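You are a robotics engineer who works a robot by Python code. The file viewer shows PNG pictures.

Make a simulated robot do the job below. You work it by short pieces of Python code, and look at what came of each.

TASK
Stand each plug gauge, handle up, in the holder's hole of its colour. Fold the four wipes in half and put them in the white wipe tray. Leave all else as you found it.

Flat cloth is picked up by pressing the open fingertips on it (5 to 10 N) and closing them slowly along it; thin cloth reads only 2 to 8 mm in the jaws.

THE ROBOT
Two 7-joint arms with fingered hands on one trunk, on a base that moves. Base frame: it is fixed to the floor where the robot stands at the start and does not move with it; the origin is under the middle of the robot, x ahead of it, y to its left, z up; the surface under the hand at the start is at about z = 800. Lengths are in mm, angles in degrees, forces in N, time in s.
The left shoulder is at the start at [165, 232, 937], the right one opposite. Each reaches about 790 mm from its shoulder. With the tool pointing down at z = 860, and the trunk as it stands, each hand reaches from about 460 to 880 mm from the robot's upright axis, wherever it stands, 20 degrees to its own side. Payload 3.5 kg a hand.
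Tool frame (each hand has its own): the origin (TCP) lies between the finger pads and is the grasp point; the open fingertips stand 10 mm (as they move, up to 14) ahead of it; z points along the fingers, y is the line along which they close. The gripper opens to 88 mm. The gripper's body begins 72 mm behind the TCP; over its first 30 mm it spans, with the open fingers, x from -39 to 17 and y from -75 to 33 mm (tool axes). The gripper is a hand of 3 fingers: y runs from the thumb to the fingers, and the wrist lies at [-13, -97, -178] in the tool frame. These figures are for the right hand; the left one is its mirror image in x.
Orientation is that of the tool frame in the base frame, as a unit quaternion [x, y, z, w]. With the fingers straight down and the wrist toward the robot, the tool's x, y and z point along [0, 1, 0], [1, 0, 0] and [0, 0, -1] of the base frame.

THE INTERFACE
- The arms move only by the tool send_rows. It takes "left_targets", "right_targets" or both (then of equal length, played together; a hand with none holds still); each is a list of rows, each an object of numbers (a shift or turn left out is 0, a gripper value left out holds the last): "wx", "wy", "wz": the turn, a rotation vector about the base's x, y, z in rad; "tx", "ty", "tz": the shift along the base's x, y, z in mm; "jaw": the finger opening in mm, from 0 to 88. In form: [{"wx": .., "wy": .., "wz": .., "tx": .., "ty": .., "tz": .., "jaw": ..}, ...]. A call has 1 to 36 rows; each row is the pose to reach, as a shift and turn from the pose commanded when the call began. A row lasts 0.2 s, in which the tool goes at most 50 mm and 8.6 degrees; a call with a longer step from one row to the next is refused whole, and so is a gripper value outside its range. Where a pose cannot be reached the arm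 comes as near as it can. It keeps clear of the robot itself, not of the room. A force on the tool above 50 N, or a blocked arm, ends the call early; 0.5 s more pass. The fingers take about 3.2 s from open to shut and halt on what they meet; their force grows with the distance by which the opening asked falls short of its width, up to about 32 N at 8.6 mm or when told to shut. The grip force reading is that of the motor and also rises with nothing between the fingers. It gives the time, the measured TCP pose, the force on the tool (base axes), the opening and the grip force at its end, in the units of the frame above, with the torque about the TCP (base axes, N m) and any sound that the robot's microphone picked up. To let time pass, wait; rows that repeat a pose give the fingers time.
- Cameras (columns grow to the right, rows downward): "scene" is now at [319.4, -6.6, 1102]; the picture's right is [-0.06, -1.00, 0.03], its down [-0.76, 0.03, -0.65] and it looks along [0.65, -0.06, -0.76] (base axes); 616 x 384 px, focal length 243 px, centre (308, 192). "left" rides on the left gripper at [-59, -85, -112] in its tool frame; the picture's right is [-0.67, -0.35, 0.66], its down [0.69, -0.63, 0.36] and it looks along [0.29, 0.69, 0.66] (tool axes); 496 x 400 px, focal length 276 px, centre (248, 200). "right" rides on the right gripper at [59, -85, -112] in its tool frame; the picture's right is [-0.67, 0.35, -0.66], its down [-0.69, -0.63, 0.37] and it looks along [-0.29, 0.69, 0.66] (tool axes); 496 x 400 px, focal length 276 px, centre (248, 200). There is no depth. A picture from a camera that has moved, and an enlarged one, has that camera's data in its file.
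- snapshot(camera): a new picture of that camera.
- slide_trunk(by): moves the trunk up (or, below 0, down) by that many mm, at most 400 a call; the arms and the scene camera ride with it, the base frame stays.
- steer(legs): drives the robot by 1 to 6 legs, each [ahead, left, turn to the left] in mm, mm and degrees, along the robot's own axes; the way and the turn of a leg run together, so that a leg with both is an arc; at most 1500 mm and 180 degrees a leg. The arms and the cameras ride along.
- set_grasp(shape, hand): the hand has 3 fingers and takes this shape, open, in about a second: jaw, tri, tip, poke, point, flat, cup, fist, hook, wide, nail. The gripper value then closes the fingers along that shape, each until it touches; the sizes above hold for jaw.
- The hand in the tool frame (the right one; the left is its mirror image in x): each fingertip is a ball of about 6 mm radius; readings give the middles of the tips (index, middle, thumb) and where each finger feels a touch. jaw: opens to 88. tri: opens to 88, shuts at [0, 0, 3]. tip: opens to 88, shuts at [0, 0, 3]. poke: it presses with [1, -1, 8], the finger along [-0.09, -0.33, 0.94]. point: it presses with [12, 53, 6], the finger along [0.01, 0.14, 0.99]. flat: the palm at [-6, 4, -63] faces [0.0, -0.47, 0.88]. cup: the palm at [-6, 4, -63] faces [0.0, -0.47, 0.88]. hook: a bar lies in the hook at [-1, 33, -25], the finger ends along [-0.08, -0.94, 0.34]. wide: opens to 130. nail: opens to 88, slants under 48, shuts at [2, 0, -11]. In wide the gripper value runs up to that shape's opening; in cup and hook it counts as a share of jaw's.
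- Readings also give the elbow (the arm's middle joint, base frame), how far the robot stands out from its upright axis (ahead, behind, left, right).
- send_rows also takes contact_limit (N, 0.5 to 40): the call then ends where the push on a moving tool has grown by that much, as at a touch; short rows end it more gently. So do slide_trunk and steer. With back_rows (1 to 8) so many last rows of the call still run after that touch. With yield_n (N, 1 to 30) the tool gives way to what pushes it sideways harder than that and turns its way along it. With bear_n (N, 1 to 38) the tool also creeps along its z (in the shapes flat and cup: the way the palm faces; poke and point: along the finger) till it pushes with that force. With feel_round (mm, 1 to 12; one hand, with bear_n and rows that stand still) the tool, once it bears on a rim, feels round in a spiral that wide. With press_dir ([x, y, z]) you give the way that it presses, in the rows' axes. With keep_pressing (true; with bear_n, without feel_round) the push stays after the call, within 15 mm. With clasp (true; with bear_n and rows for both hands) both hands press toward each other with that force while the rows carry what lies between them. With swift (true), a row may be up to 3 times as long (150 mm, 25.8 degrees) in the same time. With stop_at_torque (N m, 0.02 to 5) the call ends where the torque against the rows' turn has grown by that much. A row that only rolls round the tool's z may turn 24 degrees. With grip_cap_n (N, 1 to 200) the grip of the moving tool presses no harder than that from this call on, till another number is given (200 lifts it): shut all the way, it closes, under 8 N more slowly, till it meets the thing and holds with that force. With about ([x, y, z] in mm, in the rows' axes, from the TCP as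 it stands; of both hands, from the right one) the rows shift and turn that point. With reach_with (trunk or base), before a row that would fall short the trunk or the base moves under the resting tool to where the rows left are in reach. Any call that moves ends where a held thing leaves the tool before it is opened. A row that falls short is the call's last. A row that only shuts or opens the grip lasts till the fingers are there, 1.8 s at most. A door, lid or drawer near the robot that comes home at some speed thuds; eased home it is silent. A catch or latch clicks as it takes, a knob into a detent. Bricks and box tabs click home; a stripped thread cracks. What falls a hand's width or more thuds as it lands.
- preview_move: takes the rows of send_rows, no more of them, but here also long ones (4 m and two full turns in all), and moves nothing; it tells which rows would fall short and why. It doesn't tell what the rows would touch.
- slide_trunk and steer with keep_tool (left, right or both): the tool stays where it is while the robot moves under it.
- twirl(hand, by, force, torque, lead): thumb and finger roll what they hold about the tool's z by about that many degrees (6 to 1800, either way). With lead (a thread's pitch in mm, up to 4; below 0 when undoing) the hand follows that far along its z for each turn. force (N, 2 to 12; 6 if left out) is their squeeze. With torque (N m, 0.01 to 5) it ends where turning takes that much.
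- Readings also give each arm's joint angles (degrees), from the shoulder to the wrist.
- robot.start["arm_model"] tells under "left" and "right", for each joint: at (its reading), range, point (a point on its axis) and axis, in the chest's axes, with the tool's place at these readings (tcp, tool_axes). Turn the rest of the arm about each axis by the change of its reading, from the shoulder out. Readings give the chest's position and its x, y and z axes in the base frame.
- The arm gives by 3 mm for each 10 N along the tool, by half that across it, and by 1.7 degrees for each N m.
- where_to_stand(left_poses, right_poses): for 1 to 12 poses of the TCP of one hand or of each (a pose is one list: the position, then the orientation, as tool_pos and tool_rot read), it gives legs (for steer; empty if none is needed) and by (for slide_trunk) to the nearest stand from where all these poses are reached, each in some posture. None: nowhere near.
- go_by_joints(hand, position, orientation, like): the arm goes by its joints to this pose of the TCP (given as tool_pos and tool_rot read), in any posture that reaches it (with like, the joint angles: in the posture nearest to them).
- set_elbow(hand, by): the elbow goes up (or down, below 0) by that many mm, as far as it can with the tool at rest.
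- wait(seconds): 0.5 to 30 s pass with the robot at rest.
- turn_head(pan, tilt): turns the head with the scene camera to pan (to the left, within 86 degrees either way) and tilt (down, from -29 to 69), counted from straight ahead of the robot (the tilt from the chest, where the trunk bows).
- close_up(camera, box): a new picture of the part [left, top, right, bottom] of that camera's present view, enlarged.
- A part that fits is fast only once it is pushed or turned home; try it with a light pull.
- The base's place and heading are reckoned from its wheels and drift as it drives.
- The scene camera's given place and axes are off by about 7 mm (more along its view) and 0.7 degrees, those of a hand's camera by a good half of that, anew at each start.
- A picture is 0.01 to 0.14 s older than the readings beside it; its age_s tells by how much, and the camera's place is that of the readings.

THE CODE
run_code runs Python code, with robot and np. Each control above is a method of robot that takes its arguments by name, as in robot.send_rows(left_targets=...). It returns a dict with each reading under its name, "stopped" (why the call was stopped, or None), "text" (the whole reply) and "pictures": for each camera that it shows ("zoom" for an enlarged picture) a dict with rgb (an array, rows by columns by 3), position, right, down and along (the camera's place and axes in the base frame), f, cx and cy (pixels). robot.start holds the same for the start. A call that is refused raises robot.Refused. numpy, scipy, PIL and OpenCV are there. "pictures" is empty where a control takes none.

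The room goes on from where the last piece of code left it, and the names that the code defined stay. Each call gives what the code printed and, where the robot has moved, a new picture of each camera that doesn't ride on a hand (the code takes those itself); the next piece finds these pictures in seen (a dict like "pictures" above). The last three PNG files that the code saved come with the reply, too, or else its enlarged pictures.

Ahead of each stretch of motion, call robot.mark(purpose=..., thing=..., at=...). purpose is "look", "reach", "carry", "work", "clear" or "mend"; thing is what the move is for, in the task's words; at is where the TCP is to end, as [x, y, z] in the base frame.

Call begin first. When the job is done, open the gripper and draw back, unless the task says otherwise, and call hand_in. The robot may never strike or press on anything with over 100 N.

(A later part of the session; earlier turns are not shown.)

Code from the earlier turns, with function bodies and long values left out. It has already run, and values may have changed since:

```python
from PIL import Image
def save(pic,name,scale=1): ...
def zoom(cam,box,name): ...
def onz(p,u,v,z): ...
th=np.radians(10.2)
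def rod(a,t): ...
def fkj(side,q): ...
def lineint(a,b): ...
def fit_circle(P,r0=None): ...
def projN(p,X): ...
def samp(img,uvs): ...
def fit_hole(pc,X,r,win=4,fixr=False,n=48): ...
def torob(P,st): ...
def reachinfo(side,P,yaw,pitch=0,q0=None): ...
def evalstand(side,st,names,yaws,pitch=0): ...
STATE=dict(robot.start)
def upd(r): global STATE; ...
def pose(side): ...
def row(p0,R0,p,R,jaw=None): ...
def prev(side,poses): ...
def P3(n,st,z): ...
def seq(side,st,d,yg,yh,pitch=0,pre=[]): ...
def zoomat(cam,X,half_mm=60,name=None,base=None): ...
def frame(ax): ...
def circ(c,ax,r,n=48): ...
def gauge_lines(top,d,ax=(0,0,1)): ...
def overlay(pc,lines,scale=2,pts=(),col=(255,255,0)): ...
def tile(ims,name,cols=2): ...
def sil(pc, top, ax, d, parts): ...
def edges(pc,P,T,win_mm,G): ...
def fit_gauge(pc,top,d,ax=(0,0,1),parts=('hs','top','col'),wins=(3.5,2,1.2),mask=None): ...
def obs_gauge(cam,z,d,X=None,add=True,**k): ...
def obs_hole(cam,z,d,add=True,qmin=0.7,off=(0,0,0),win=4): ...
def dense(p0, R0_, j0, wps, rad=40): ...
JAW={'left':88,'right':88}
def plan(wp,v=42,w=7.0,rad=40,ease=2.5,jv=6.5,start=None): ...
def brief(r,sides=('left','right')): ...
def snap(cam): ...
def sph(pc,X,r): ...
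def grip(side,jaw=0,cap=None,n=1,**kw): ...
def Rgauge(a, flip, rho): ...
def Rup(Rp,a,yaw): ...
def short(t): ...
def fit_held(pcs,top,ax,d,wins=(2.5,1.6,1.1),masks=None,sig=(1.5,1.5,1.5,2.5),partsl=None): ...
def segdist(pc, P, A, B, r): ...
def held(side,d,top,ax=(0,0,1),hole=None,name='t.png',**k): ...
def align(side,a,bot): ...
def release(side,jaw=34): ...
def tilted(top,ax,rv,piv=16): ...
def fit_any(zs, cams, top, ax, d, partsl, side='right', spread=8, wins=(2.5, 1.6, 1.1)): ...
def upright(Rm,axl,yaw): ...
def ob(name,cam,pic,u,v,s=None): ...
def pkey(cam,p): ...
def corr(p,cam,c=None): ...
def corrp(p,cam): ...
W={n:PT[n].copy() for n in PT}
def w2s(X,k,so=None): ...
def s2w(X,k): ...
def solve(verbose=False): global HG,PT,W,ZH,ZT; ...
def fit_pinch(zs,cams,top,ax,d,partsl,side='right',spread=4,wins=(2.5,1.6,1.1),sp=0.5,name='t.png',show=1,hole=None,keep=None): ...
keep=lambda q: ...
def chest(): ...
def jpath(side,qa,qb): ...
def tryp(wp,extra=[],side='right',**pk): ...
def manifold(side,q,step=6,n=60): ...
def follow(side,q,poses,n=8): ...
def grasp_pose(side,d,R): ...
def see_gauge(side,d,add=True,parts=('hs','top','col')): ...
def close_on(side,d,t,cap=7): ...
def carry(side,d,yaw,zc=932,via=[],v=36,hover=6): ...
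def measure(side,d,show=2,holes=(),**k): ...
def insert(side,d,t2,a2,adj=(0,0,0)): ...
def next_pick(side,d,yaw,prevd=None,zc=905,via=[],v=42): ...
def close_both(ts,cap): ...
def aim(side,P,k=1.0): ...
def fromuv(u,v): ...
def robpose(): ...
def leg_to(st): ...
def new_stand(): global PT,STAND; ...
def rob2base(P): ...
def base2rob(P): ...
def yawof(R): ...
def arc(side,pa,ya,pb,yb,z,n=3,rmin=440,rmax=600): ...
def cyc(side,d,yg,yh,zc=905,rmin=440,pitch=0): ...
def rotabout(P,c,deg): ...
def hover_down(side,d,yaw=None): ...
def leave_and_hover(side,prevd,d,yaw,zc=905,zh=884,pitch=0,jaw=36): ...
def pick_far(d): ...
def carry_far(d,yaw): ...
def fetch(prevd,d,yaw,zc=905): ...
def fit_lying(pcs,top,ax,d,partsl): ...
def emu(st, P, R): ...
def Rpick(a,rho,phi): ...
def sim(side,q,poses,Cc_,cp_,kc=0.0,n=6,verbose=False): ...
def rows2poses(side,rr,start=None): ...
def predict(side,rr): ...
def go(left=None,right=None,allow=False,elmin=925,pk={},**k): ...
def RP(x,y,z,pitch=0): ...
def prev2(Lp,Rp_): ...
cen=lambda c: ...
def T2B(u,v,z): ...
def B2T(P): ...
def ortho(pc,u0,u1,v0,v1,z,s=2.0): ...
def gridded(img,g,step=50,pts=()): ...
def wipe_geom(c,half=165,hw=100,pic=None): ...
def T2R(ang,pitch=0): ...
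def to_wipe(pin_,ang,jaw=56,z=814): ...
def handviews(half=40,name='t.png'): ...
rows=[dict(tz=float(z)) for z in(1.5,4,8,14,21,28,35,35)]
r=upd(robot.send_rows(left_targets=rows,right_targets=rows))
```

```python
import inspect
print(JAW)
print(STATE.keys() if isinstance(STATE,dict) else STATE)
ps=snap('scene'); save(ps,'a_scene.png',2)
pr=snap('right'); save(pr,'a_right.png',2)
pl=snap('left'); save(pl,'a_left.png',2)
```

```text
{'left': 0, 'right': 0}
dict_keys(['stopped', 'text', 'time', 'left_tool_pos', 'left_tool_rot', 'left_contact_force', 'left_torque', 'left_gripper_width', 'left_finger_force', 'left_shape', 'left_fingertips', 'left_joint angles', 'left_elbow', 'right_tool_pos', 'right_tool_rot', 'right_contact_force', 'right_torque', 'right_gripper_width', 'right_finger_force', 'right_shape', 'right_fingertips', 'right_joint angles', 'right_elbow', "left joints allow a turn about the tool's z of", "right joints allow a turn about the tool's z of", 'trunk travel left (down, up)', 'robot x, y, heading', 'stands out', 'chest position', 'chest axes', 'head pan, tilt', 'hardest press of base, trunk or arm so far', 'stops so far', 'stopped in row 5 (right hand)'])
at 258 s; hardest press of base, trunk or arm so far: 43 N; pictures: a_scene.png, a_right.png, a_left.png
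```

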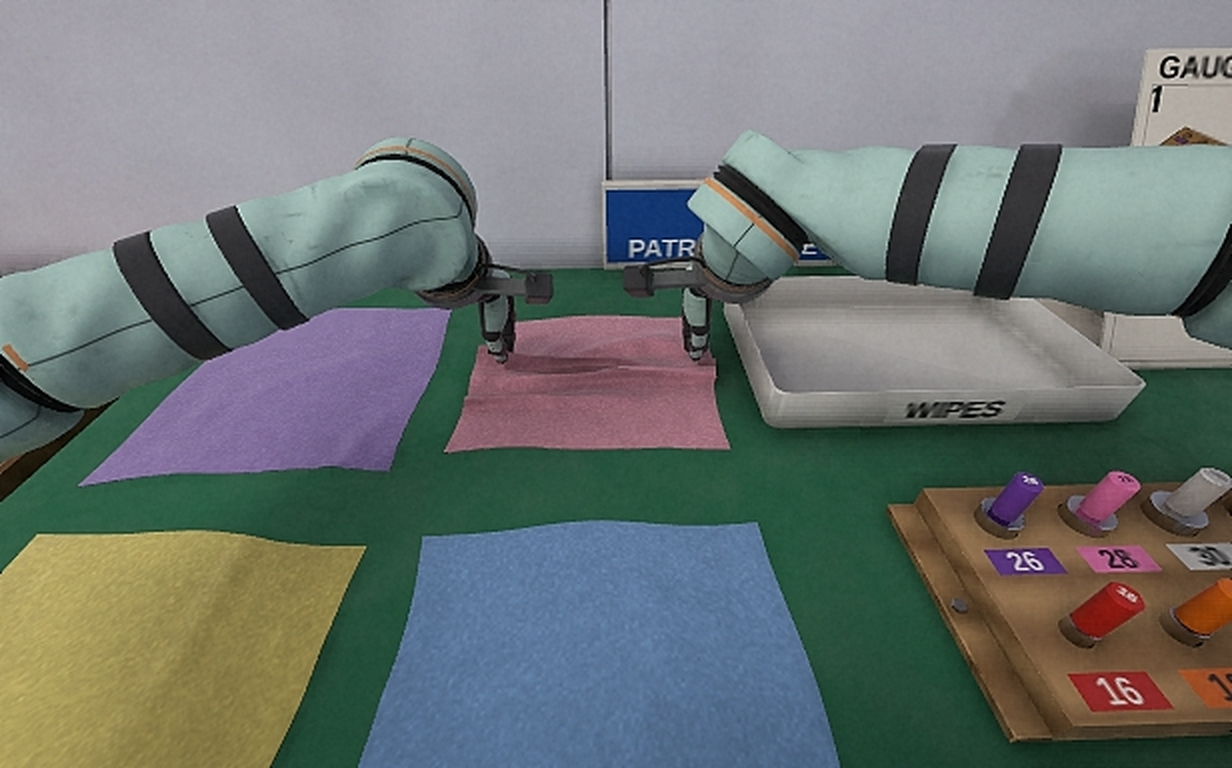

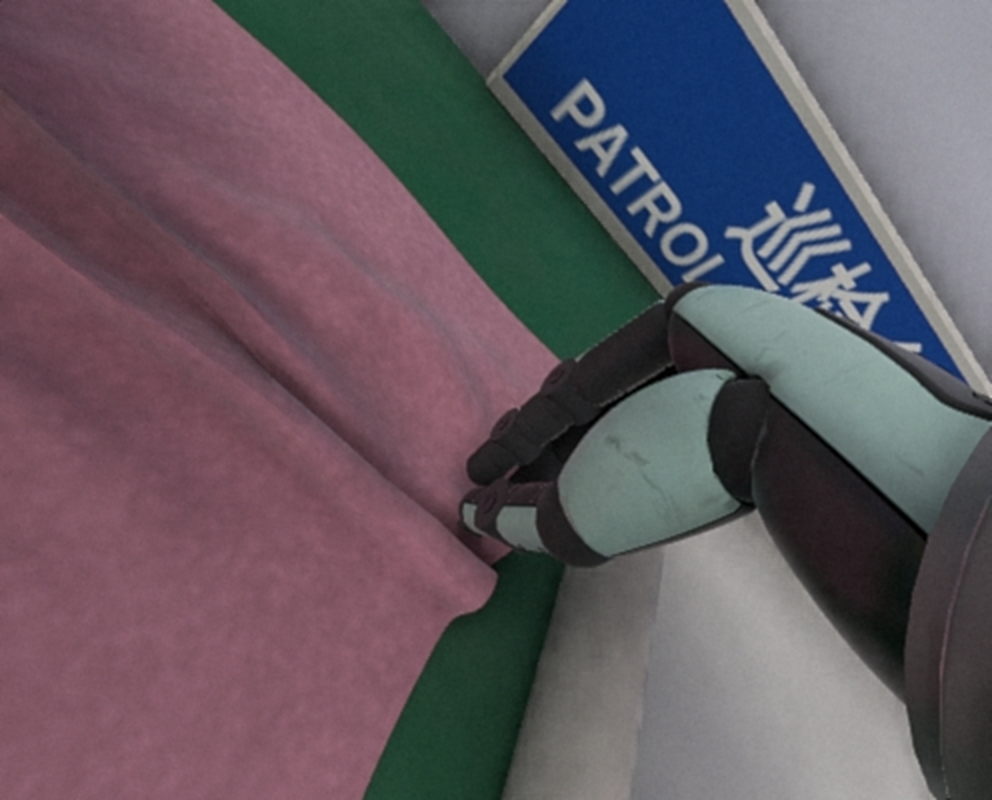

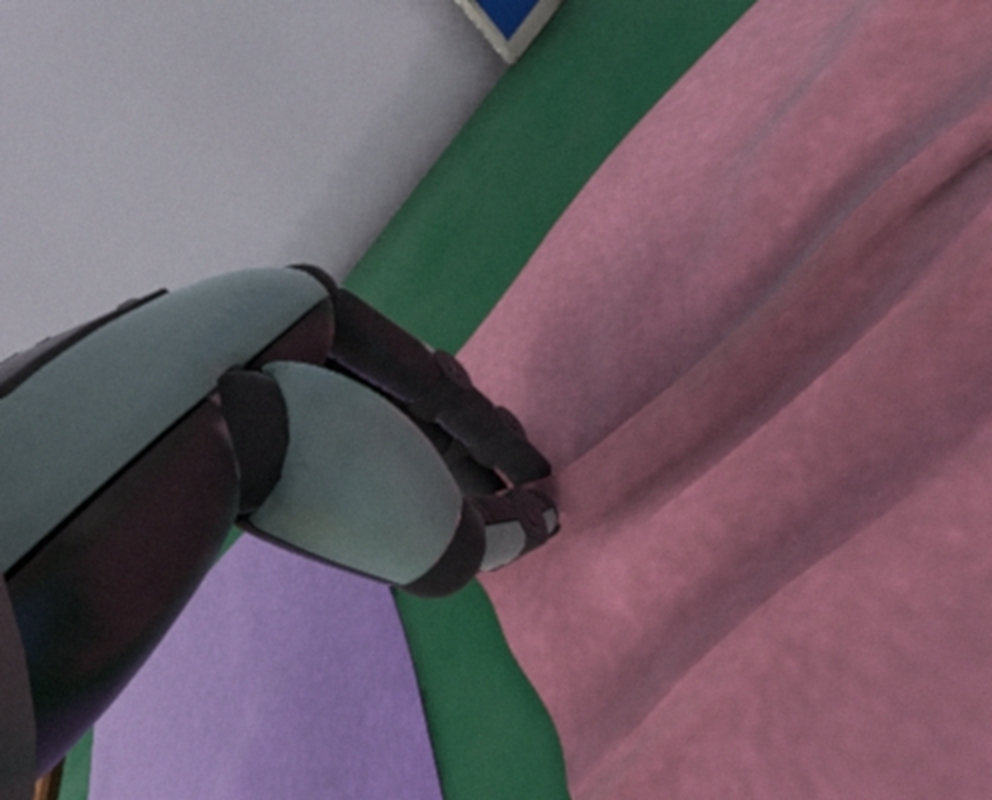

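```python
print(STATE['text'])
handviews(45,'t.png')
z=zoomat('scene',T2B(908,-148,802),160);save(z,'z.png',2)
img,g=ortho(corr(z,'scene'),908-165,908+165,-148-165,-148+165,802)
im=gridded(img,g,pts=[B2T(pose('left')[0])[:2],B2T(pose('right')[0])[:2]]);
(im if hasattr(im,'save') else Image.fromarray(im)).save('o.png')
```

```text
time: 257.7
left_tool_pos: [908.7, 109.3, 826.5]
left_tool_rot: [0.656, 0.755, 0.003, 0.003]
left_contact_force: [0.1, 0.2, -1.7]
left_torque: [-0.45, -0.02, 0.0]
left_gripper_width: 7.6
left_finger_force: 6.8
left_shape: jaw
left_fingertips: [[-4.4, 3.7, 3.0], [9.7, 10.1, 1.9], [-0.6, -7.9, 0.4]]
left_joint angles: [112.8, 52.1, -68.2, 81.8, 90.2, -90.2, 83.2]
left_elbow: [588.0, 293.0, 969.0]
right_tool_pos: [938.5, -84.8, 829.2]
right_tool_rot: [0.658, 0.753, 0.001, 0.001]
right_contact_force: [-1.4, 1.9, -1.8]
right_torque: [-0.3, -0.28, -0.19]
right_gripper_width: 2.6
right_finger_force: 0.1
right_shape: jaw
right_fingertips: [[5.0, 5.2, 3.3], [-9.2, 7.8, 3.7], [0.2, -6.7, 2.0]]
right_joint angles: [132.1, 49.2, -98.1, 78.9, -121.0, 73.1, -134.8]
right_elbow: [681.0, -351.0, 1043.0]
left joints allow a turn about the tool's z of: [90.0, -80.0]
right joints allow a turn about the tool's z of: [70.0, -30.0]
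trunk travel left (down, up): [-40.0, 414.0]
robot x, y, heading: [202.7, -114.7, 8.9]
stands out: [780.0, 260.0, 410.0, 380.0]
chest position: [306.3, -97.1, 934.8]
chest axes: [[0.8881, 0.1366, -0.4389], [-0.1521, 0.9884, -0.0002], [0.4338, 0.0669, 0.8985]]
head pan, tilt: [0.0, 14.0]
hardest press of base, trunk or arm so far: 43 N
stops so far: 1
stopped in row 5 (right hand): the held thing left the tool; the commanded pose is now the measured one
at 258 s; hardest press of base, trunk or arm so far: 43 N; pictures: t.png, z.png, o.png
```

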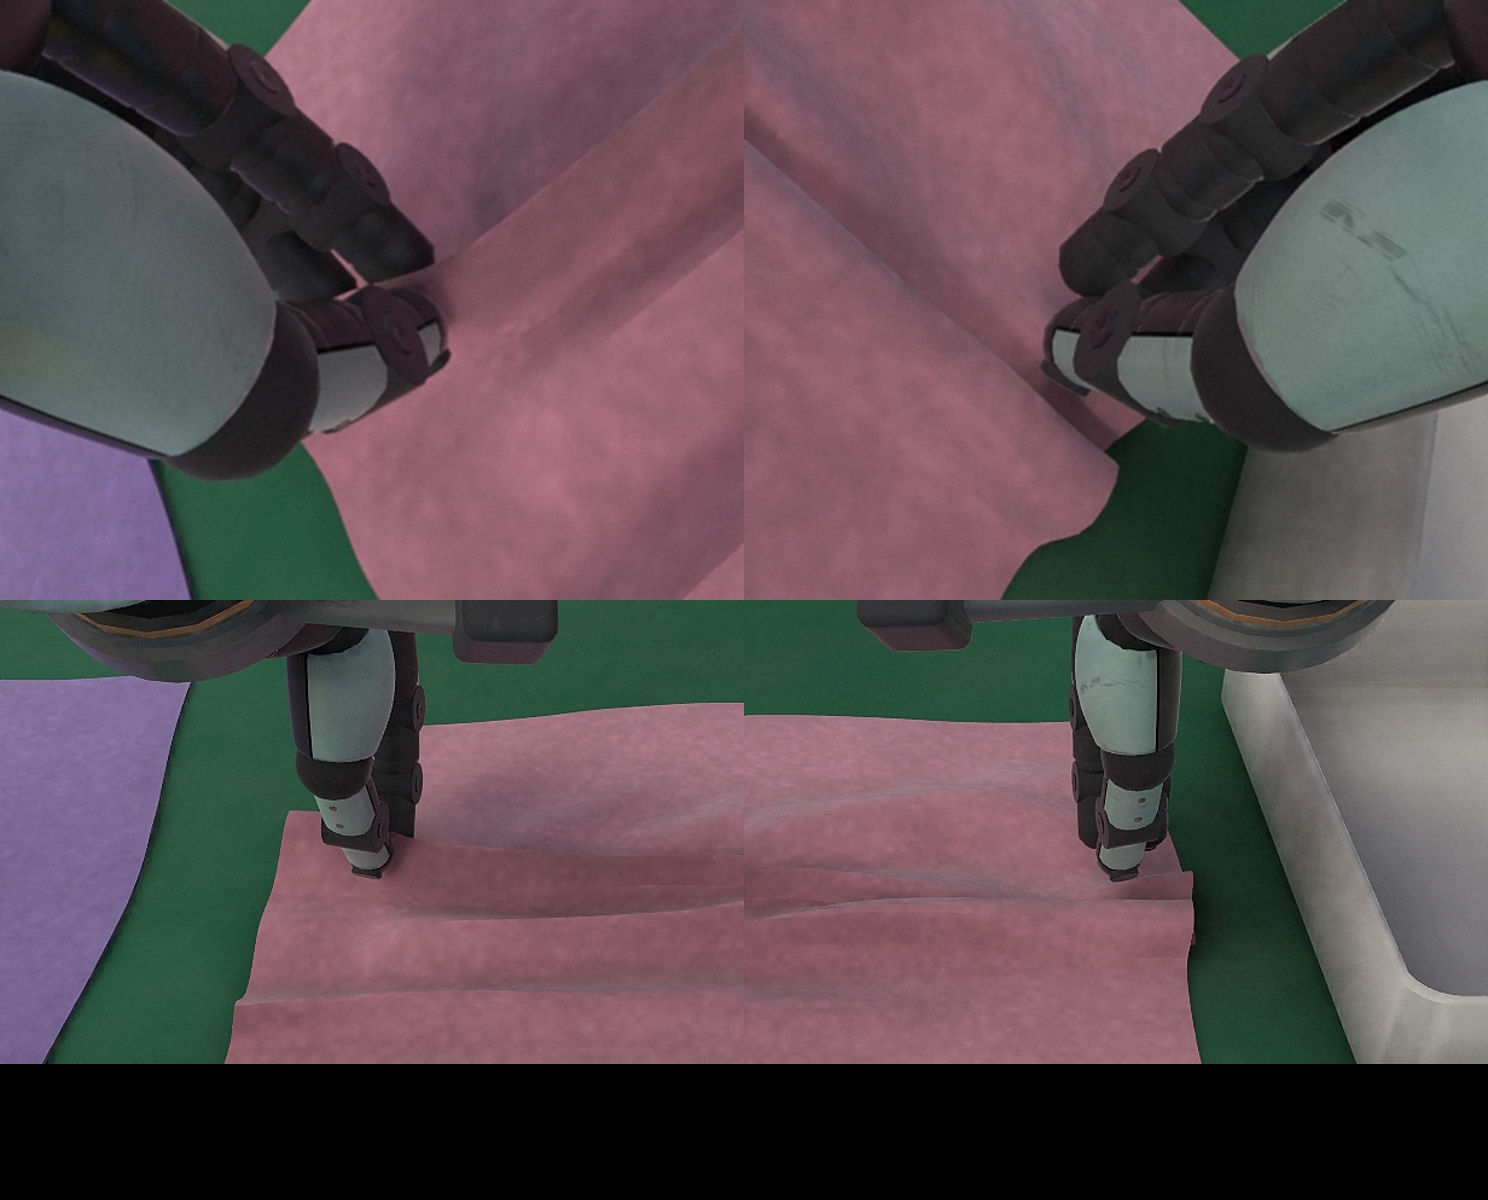

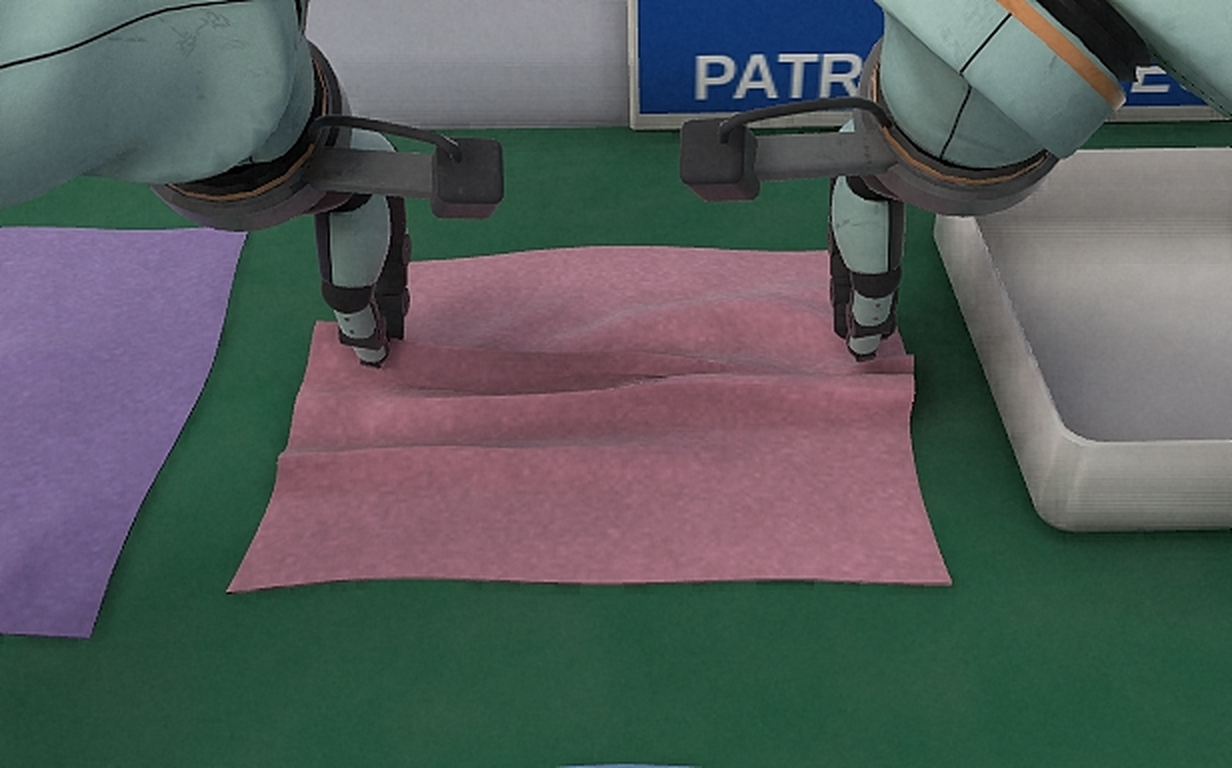

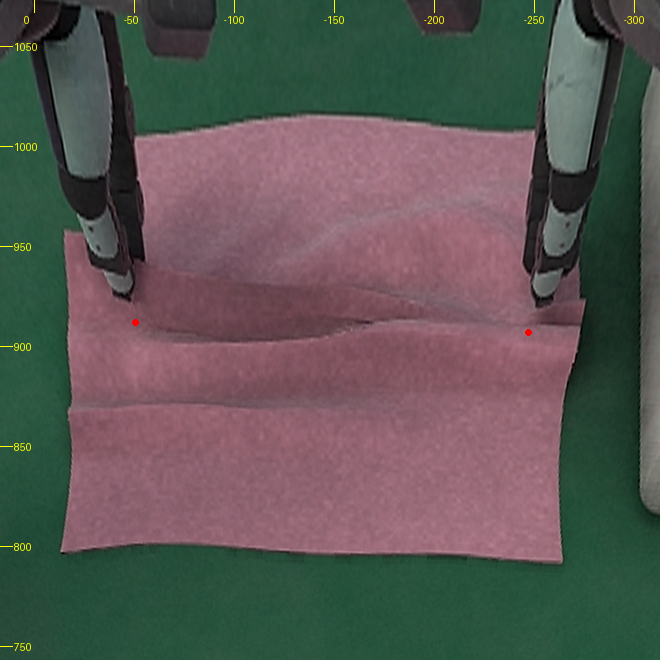

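```python
p,Rm=pose('right');uv=B2T(p);print(uv)
t=T2B(903,uv[1]+2,814)
robot.mark(purpose='mend',thing='pink wipe',at=[float(x) for x in t])
d=t-p
rows=[dict(jaw=26)]+[dict(tx=d[0]*k,ty=d[1]*k,tz=d[2]*k,jaw=26) for k in(0.35,0.75,1)]
r=upd(robot.send_rows(right_targets=rows));JAW['right']=26;brief(r,['right'])
r=upd(robot.send_rows(right_targets=[dict(jaw=26)]*4,bear_n=8,grip_cap_n=7));brief(r,['right'])
handviews(45,'t.png')
```

```text
[ 906.6 -247.2  829.2]
t=259.9 stopped=None
 right: pos [934.4, -83.1, 813.8] z-axis [0.003, 0.0, -1.0] yaw 7.7 F [-0.5, 1.5, 0.8] T [-0.39, -0.19, 0.1] w 23.1 gf 0.2 tips [[5.2, 18.7, 4.0], [-9.0, 19.0, 3.2], [0.2, -19.7, 2.8]] q [130.9, 49.1, -98.5, 80.5, -122.5, 72.2, -132.2]
 right joints allow a turn about the tool's z of: [70.0, -30.0]
 robot x, y, heading: [202.7, -114.7, 9.0]
 chest position: [306.2, -97.1, 934.8]
 hardest press of base, trunk or arm so far: 43 N
 stops so far: 1
t=261.4 stopped=None
 right: pos [934.6, -83.1, 810.6] z-axis [0.003, 0.0, -1.0] yaw 7.7 F [-1.3, 1.0, 8.6] T [-0.44, -0.04, 0.07] w 26.1 gf 4.5 tips [[4.5, 18.9, 2.8], [-9.0, 19.0, 3.2], [-0.4, -18.7, 2.8]] q [130.4, 48.9, -98.6, 80.4, -122.8, 71.8, -131.9]
 left_mean force: [0.03, 0.05, -1.74]
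 right_mean force: [-0.88, 1.38, 4.65]
 right joints allow a turn about the tool's z of: [70.0, -30.0]
 robot x, y, heading: [202.7, -114.7, 8.9]
 chest position: [305.2, -97.2, 935.1]
 hardest press of base, trunk or arm so far: 43 N
 stops so far: 1
at 261 s; hardest press of base, trunk or arm so far: 43 N; pictures: scene, t.png
```

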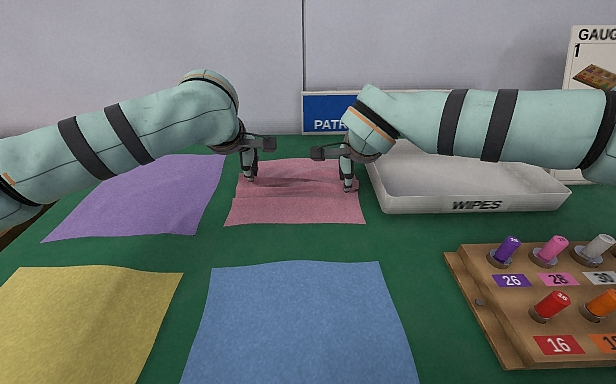

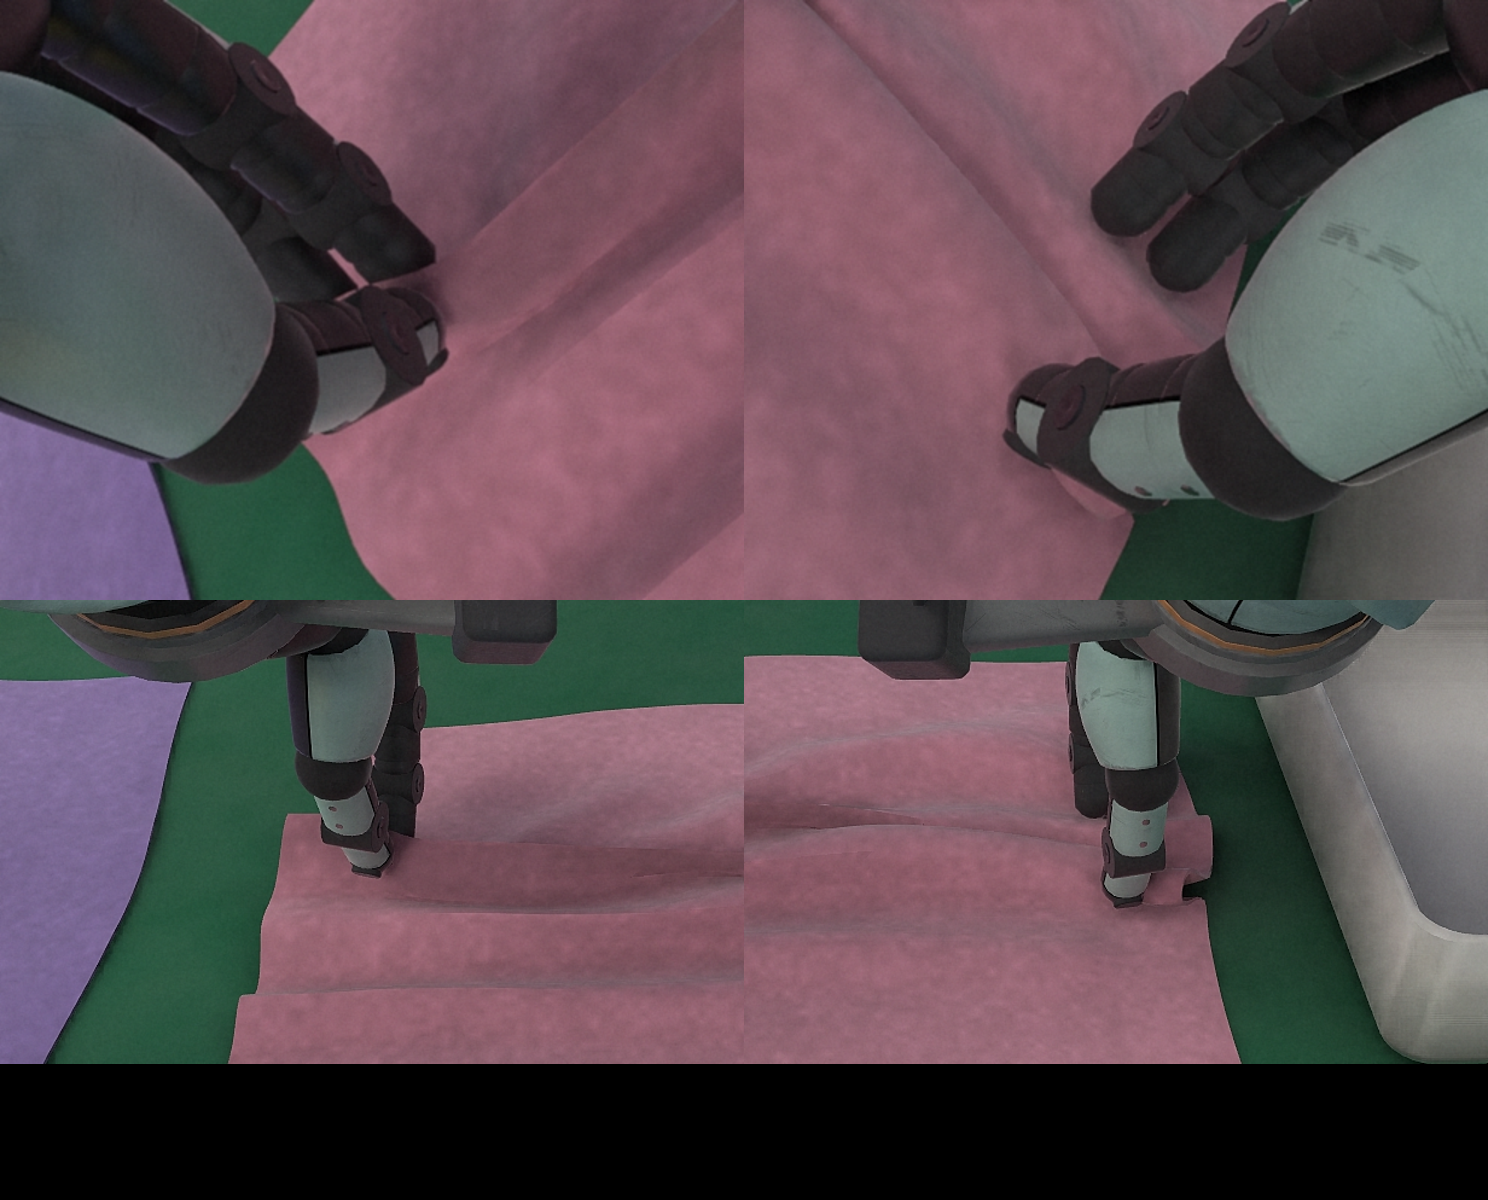

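```python
r=upd(robot.send_rows(right_targets=[dict(jaw=0)],bear_n=7,grip_cap_n=10));JAW['right']=0;brief(r,['right'])
handviews(45,'t.png')
```

```text
t=262.1 stopped=None
 right: pos [935.0, -83.6, 809.3] z-axis [0.003, 0.0, -1.0] yaw 7.7 F [-0.4, 1.4, 5.3] T [-0.36, -0.24, 0.01] w 17.8 gf 10.3 tips [[4.8, 9.7, 2.3], [-8.3, 12.8, 2.0], [0.6, -6.4, 0.0]] q [130.4, 49.1, -98.6, 80.7, -122.9, 71.7, -131.7]
 right joints allow a turn about the tool's z of: [70.0, -30.0]
 robot x, y, heading: [202.7, -114.7, 9.0]
 chest position: [306.3, -97.1, 934.7]
 hardest press of base, trunk or arm so far: 43 N
 stops so far: 1
at 263 s; hardest press of base, trunk or arm so far: 43 N; pictures: scene, t.png
```

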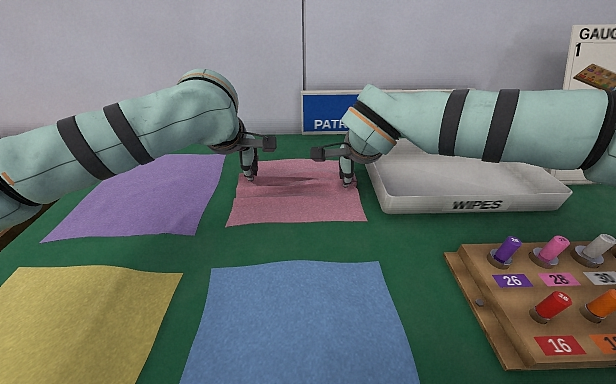

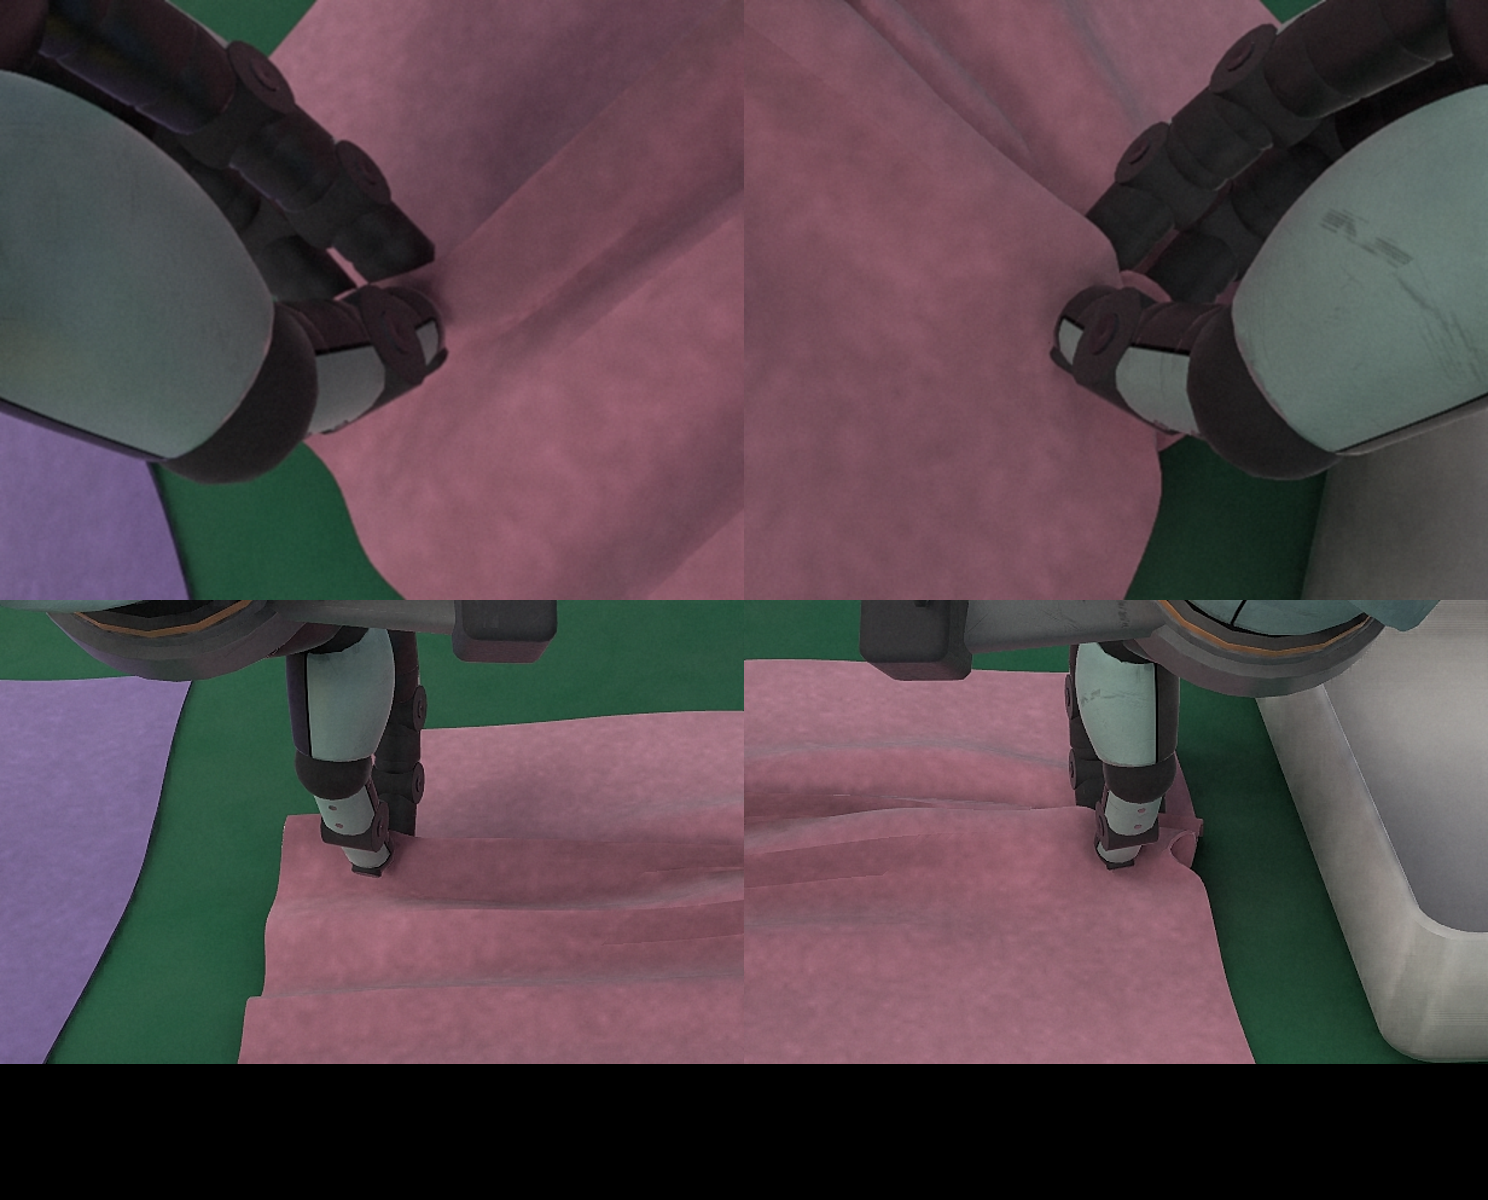

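```python
pL,RL=pose('left');pR,RR=pose('right')
print(base2rob(pL),base2rob(pR))
zs=[3,7,12,18,26,36,48,62,78,94,110,124,136,144,148]
Rr=[dict(tz=z) for z in zs];Lr=[dict(tz=max(0,z-(pL[2]-pR[2]))) for z in zs]
pv=robot.preview_move(left_targets=Lr,right_targets=Rr);print(pv['text'][:600])
```

```text
[732.2 114.1 826.2] [728.5 -80.6 809.3]
every row is in reach
left fingertips at the last pose, as now bent (base frame): [[913.0, 105.0, 955.0], [915.0, 120.0, 956.0], [901.0, 107.0, 957.0]]
right fingertips at the last pose, as now bent (base frame): [[943.0, -77.0, 953.0], [946.0, -91.0, 953.0], [929.0, -83.0, 955.0]]
at 263 s; hardest press of base, trunk or arm so far: 43 N; pictures: scene
```

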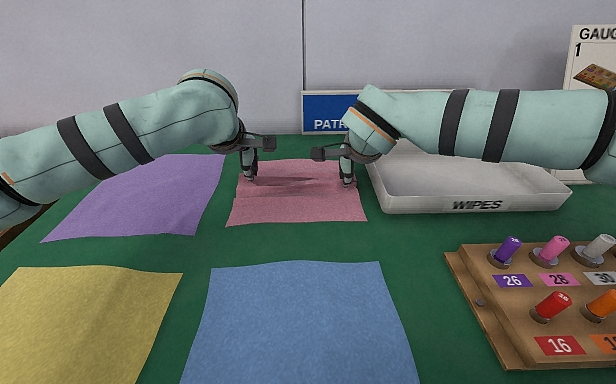

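```python
zs=[3,7,12,18,26,36,48,62,78,96,114,131,146,157,164,166]
Rr=[dict(tz=z) for z in zs];Lr=[dict(tz=float(max(0,z-(pL[2]-pR[2])))) for z in zs]
pv=robot.preview_move(left_targets=Lr,right_targets=Rr);print(pv['text'][:30])
for s,rw in(('left',Lr),('right',Rr)):
    o=predict(s,[{**dict(tx=0,ty=0,tz=0,wx=0,wy=0,wz=0),**x} for x in rw]);print(s,min(x[1][2] for x in o))
assert 'every row' in pv['text']
robot.mark(purpose='work',thing='pink wipe',at=[float(pR[0]),float(pR[1]),975.])
r=upd(robot.send_rows(left_targets=Lr,right_targets=Rr));brief(r)
c=(pose('left')[0]+pose('right')[0])/2-[0,0,50]
z=zoomat('scene',c,170);save(z,'z.png',2)
tile([Image.fromarray(snap(s)['rgb']).resize((744,600)) for s in('left','right')],'t.png',2)
```

```text
every row is in reach
left fin
left 967.211884167594
right 1035.2558569093387
t=266.8 stopped=None
 left: pos [908.7, 109.0, 975.8] z-axis [0.008, 0.001, -1.0] yaw 8.0 F [-0.2, -0.8, -0.7] T [-0.22, -0.07, -0.02] w 7.3 gf 7.3 tips [[-4.4, 3.7, 3.0], [10.0, 8.2, 3.7], [-0.7, -6.9, 1.2]] q [128.2, 48.8, -64.0, 66.5, 105.3, -105.2, 77.5]
 right: pos [934.7, -83.6, 973.7] z-axis [0.003, 0.0, -1.0] yaw 7.7 F [-0.5, 1.7, -1.7] T [-0.11, -0.27, 0.02] w 4.3 gf 10.5 tips [[6.3, 7.4, 2.9], [-9.0, 5.4, 2.0], [1.6, -5.2, 1.3]] q [145.4, 46.9, -96.8, 64.8, -111.3, 86.3, -154.7]
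 left joints allow a turn about the tool's z of: [70.0, -60.0]
 right joints allow a turn about the tool's z of: [50.0, -10.0]
 robot x, y, heading: [202.7, -114.7, 8.9]
 chest position: [306.5, -97.1, 934.8]
 hardest press of base, trunk or arm so far: 43 N
 stops so far: 1
at 267 s; hardest press of base, trunk or arm so far: 43 N; pictures: scene, z.png, t.png
```

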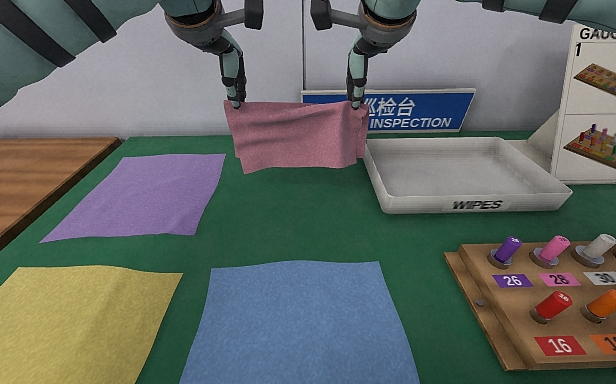

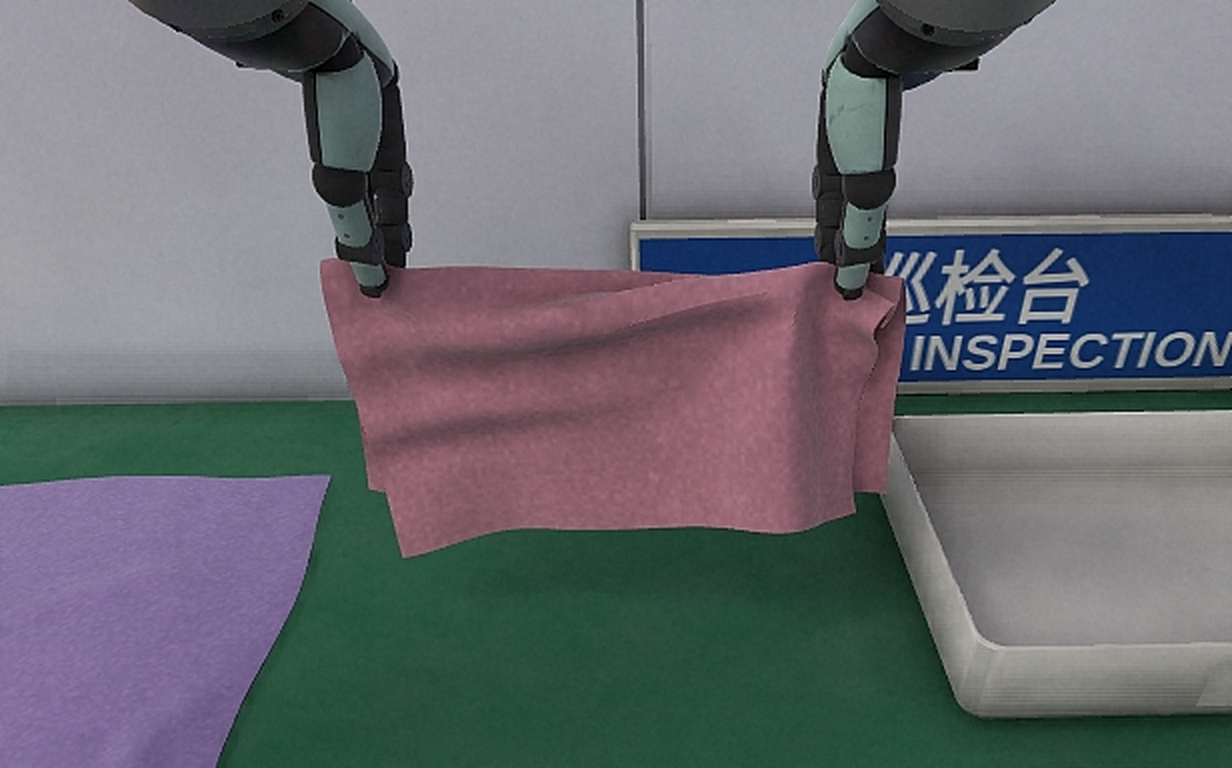

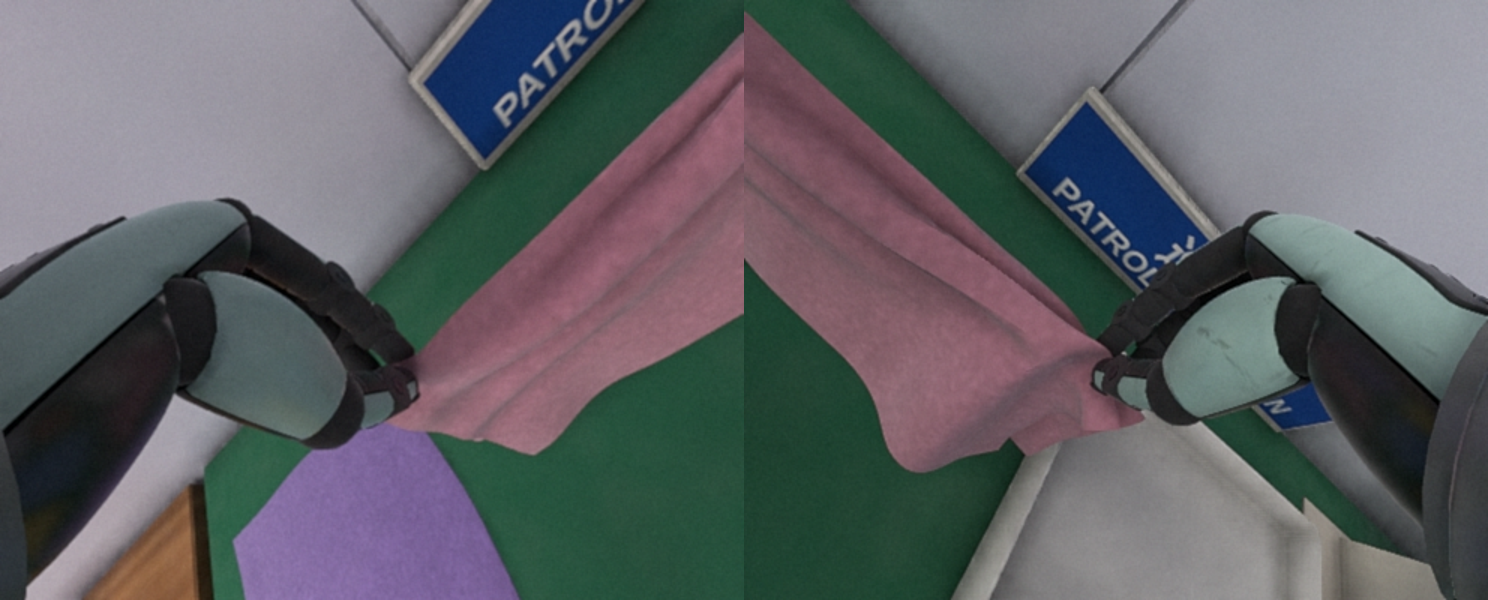

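```python
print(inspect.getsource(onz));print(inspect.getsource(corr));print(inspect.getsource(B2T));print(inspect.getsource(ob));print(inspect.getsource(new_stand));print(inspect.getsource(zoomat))
ps=snap('scene');pc=corr(ps,'scene')
for nm,px,z_ in(('card bl',(553,177),801),('card stand',(528,140),801),('tray nl rim',(381,200),843),('tray nr rim',(572,191),843),('tray fl rim',(366,139),843),('tray fr',(500,138),843)):
    print(nm,B2T(onz(pc,px[0],px[1],z_)))
print(B2T(pc['position']))
z=zoom('scene',[400,0,616,220]);save(z,'z.png',2)
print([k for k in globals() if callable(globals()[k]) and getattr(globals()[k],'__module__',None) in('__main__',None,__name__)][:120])
```

```text
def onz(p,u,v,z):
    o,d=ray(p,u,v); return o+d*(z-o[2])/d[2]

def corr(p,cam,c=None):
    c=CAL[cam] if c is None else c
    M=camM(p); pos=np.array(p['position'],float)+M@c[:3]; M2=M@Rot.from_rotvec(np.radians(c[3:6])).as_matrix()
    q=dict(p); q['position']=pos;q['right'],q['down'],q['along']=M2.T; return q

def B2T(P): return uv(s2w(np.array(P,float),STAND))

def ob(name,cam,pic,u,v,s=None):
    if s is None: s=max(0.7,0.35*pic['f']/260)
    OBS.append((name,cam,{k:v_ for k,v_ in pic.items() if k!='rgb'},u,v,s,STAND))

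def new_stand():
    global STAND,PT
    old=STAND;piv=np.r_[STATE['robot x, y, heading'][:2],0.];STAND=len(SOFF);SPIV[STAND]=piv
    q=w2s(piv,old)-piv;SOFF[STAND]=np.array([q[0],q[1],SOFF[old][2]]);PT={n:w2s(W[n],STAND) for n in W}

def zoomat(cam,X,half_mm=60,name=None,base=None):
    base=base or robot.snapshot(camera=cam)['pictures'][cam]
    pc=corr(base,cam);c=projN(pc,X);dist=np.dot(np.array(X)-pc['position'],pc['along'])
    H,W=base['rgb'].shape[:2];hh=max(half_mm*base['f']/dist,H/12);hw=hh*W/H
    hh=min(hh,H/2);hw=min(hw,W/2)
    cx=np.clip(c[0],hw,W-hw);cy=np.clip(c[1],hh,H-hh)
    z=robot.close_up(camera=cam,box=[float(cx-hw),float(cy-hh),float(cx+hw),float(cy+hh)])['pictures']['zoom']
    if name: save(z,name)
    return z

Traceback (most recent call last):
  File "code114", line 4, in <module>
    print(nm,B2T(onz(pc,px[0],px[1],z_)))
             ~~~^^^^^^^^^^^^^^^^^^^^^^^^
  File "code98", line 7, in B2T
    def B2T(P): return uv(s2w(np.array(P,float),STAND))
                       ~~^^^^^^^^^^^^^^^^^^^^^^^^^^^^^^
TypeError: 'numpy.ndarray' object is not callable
at 267 s; hardest press of base, trunk or arm so far: 43 N; pictures: none, as the robot has not moved
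```

```python
def uv(X): return np.array([X[0]*np.cos(th)+X[1]*np.sin(th),-X[0]*np.sin(th)+X[1]*np.cos(th),X[2]])
print(np.degrees(th))
ps=snap('scene');pc=corr(ps,'scene')
for nm,px,z_ in(('card bl',(553,177),801),('card stand',(528,140),801),('tray nl rim',(381,200),843),('tray nr rim',(572,191),843),('tray fl rim',(366,139),843),('tray fr',(500,138),843)):
    print(nm,B2T(onz(pc,px[0],px[1],z_)))
print(B2T(pc['position']))
zz=robot.close_up(camera='scene',box=[340,0,616,220])['pictures']['zoom'];save(zz,'z.png',2)
for s in('left','right'):print(s,B2T(pose(s)[0]),B2T(STATE[s+'_elbow']))
print(leg_to((180,-483,0)))
```

```text
10.2
card bl [ 917.2 -704.4  801. ]
card stand [1083.9 -772.   801. ]
tray nl rim [ 809.9 -288.4  843. ]
tray nr rim [ 821.4 -632.3  843. ]
tray fl rim [1027.3 -309.9  843. ]
tray fr [1020.  -631.3  843. ]
[ 505.7 -154.9 1120. ]
left [911.9 -51.2 975.8] [ 622.9  152.6 1040. ]
right [ 903.1 -245.4  973.7] [ 583.2 -436.8 1103. ]
[7.184709076352217, -337.48877784319046, 1.523200068020401]
at 267 s; hardest press of base, trunk or arm so far: 43 N; pictures: z.png
```

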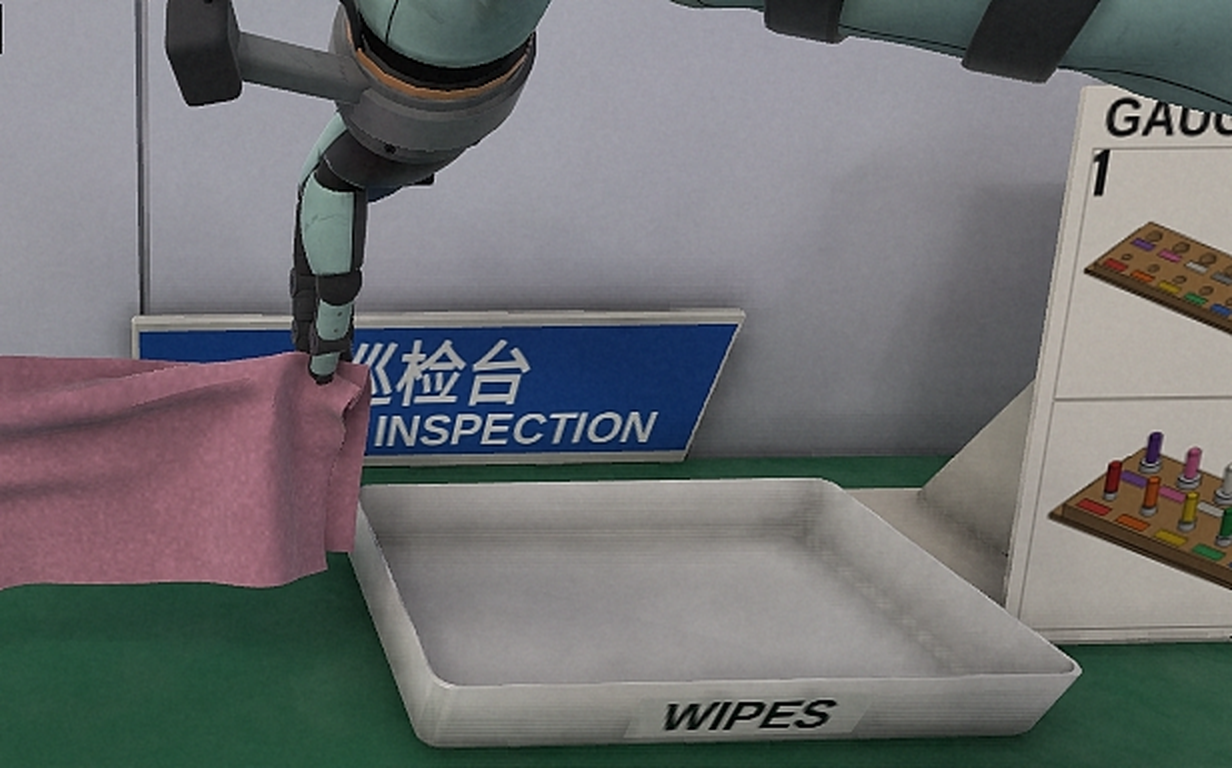

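```python
robot.mark(purpose='carry',thing='pink wipe',at=[float(x) for x in T2B(880,-570,818)])
lg=leg_to((180,-483,0));r=upd(robot.steer(legs=[lg]));brief(r)
new_stand()
ps=snap('scene');save(ps,'a_scene.png',2);pc=corr(ps,'scene')
for n in W:
    if n.startswith('c_') or 'screw' in n or 'tray' in n: print(n,np.round(projN(pc,PT[n]),1))
```

```text
t=269.6 stopped=None
 left: pos [967.6, -203.5, 976.3] z-axis [0.008, 0.001, -1.0] yaw 9.5 F [-0.9, -0.8, -0.6] T [-0.13, -0.1, 0.16] w 7.3 gf 7.2 tips [[-4.4, 3.7, 3.0], [10.0, 8.2, 3.7], [-0.7, -6.9, 1.2]] q [128.3, 48.8, -64.0, 66.6, 105.3, -105.2, 77.6]
 right: pos [999.1, -395.4, 973.5] z-axis [0.003, 0.0, -1.0] yaw 9.2 F [-0.9, 3.3, -1.7] T [-0.4, -0.23, -0.21] w 4.3 gf 9.6 tips [[6.3, 7.4, 2.9], [-9.0, 5.4, 2.0], [1.6, -5.2, 1.3]] q [145.3, 46.9, -96.8, 64.8, -111.3, 86.3, -154.7]
 robot x, y, heading: [269.2, -442.2, 10.1]
 chest position: [371.4, -425.6, 934.7]
 hardest press of base, trunk or arm so far: 43 N
 stops so far: 1
c_blue_fl [ -7.8 271.1]
c_blue_fr [163.1 267.4]
c_blue_nl [-405.1  631.6]
c_blue_nr [-13.3 617. ]
c_pink_fl [124.5 154.1]
c_pink_fr [223.5 156. ]
c_pink_nl [ 27.1 236.8]
c_pink_nr [174.3 239.7]
c_pur_fl [ -2.8 156.7]
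c_pur_fr [100.2 154.7]
c_pur_nl [-152.9  241.4]
c_pur_nr [  2.8 236.7]
c_yel_fl [-193.1  265.4]
c_yel_fr [-40.  275.2]
c_yel_nr [-527.5  652.9]
screw [224.6 313.1]
at 270 s; hardest press of base, trunk or arm so far: 43 N; pictures: scene, a_scene.png
```

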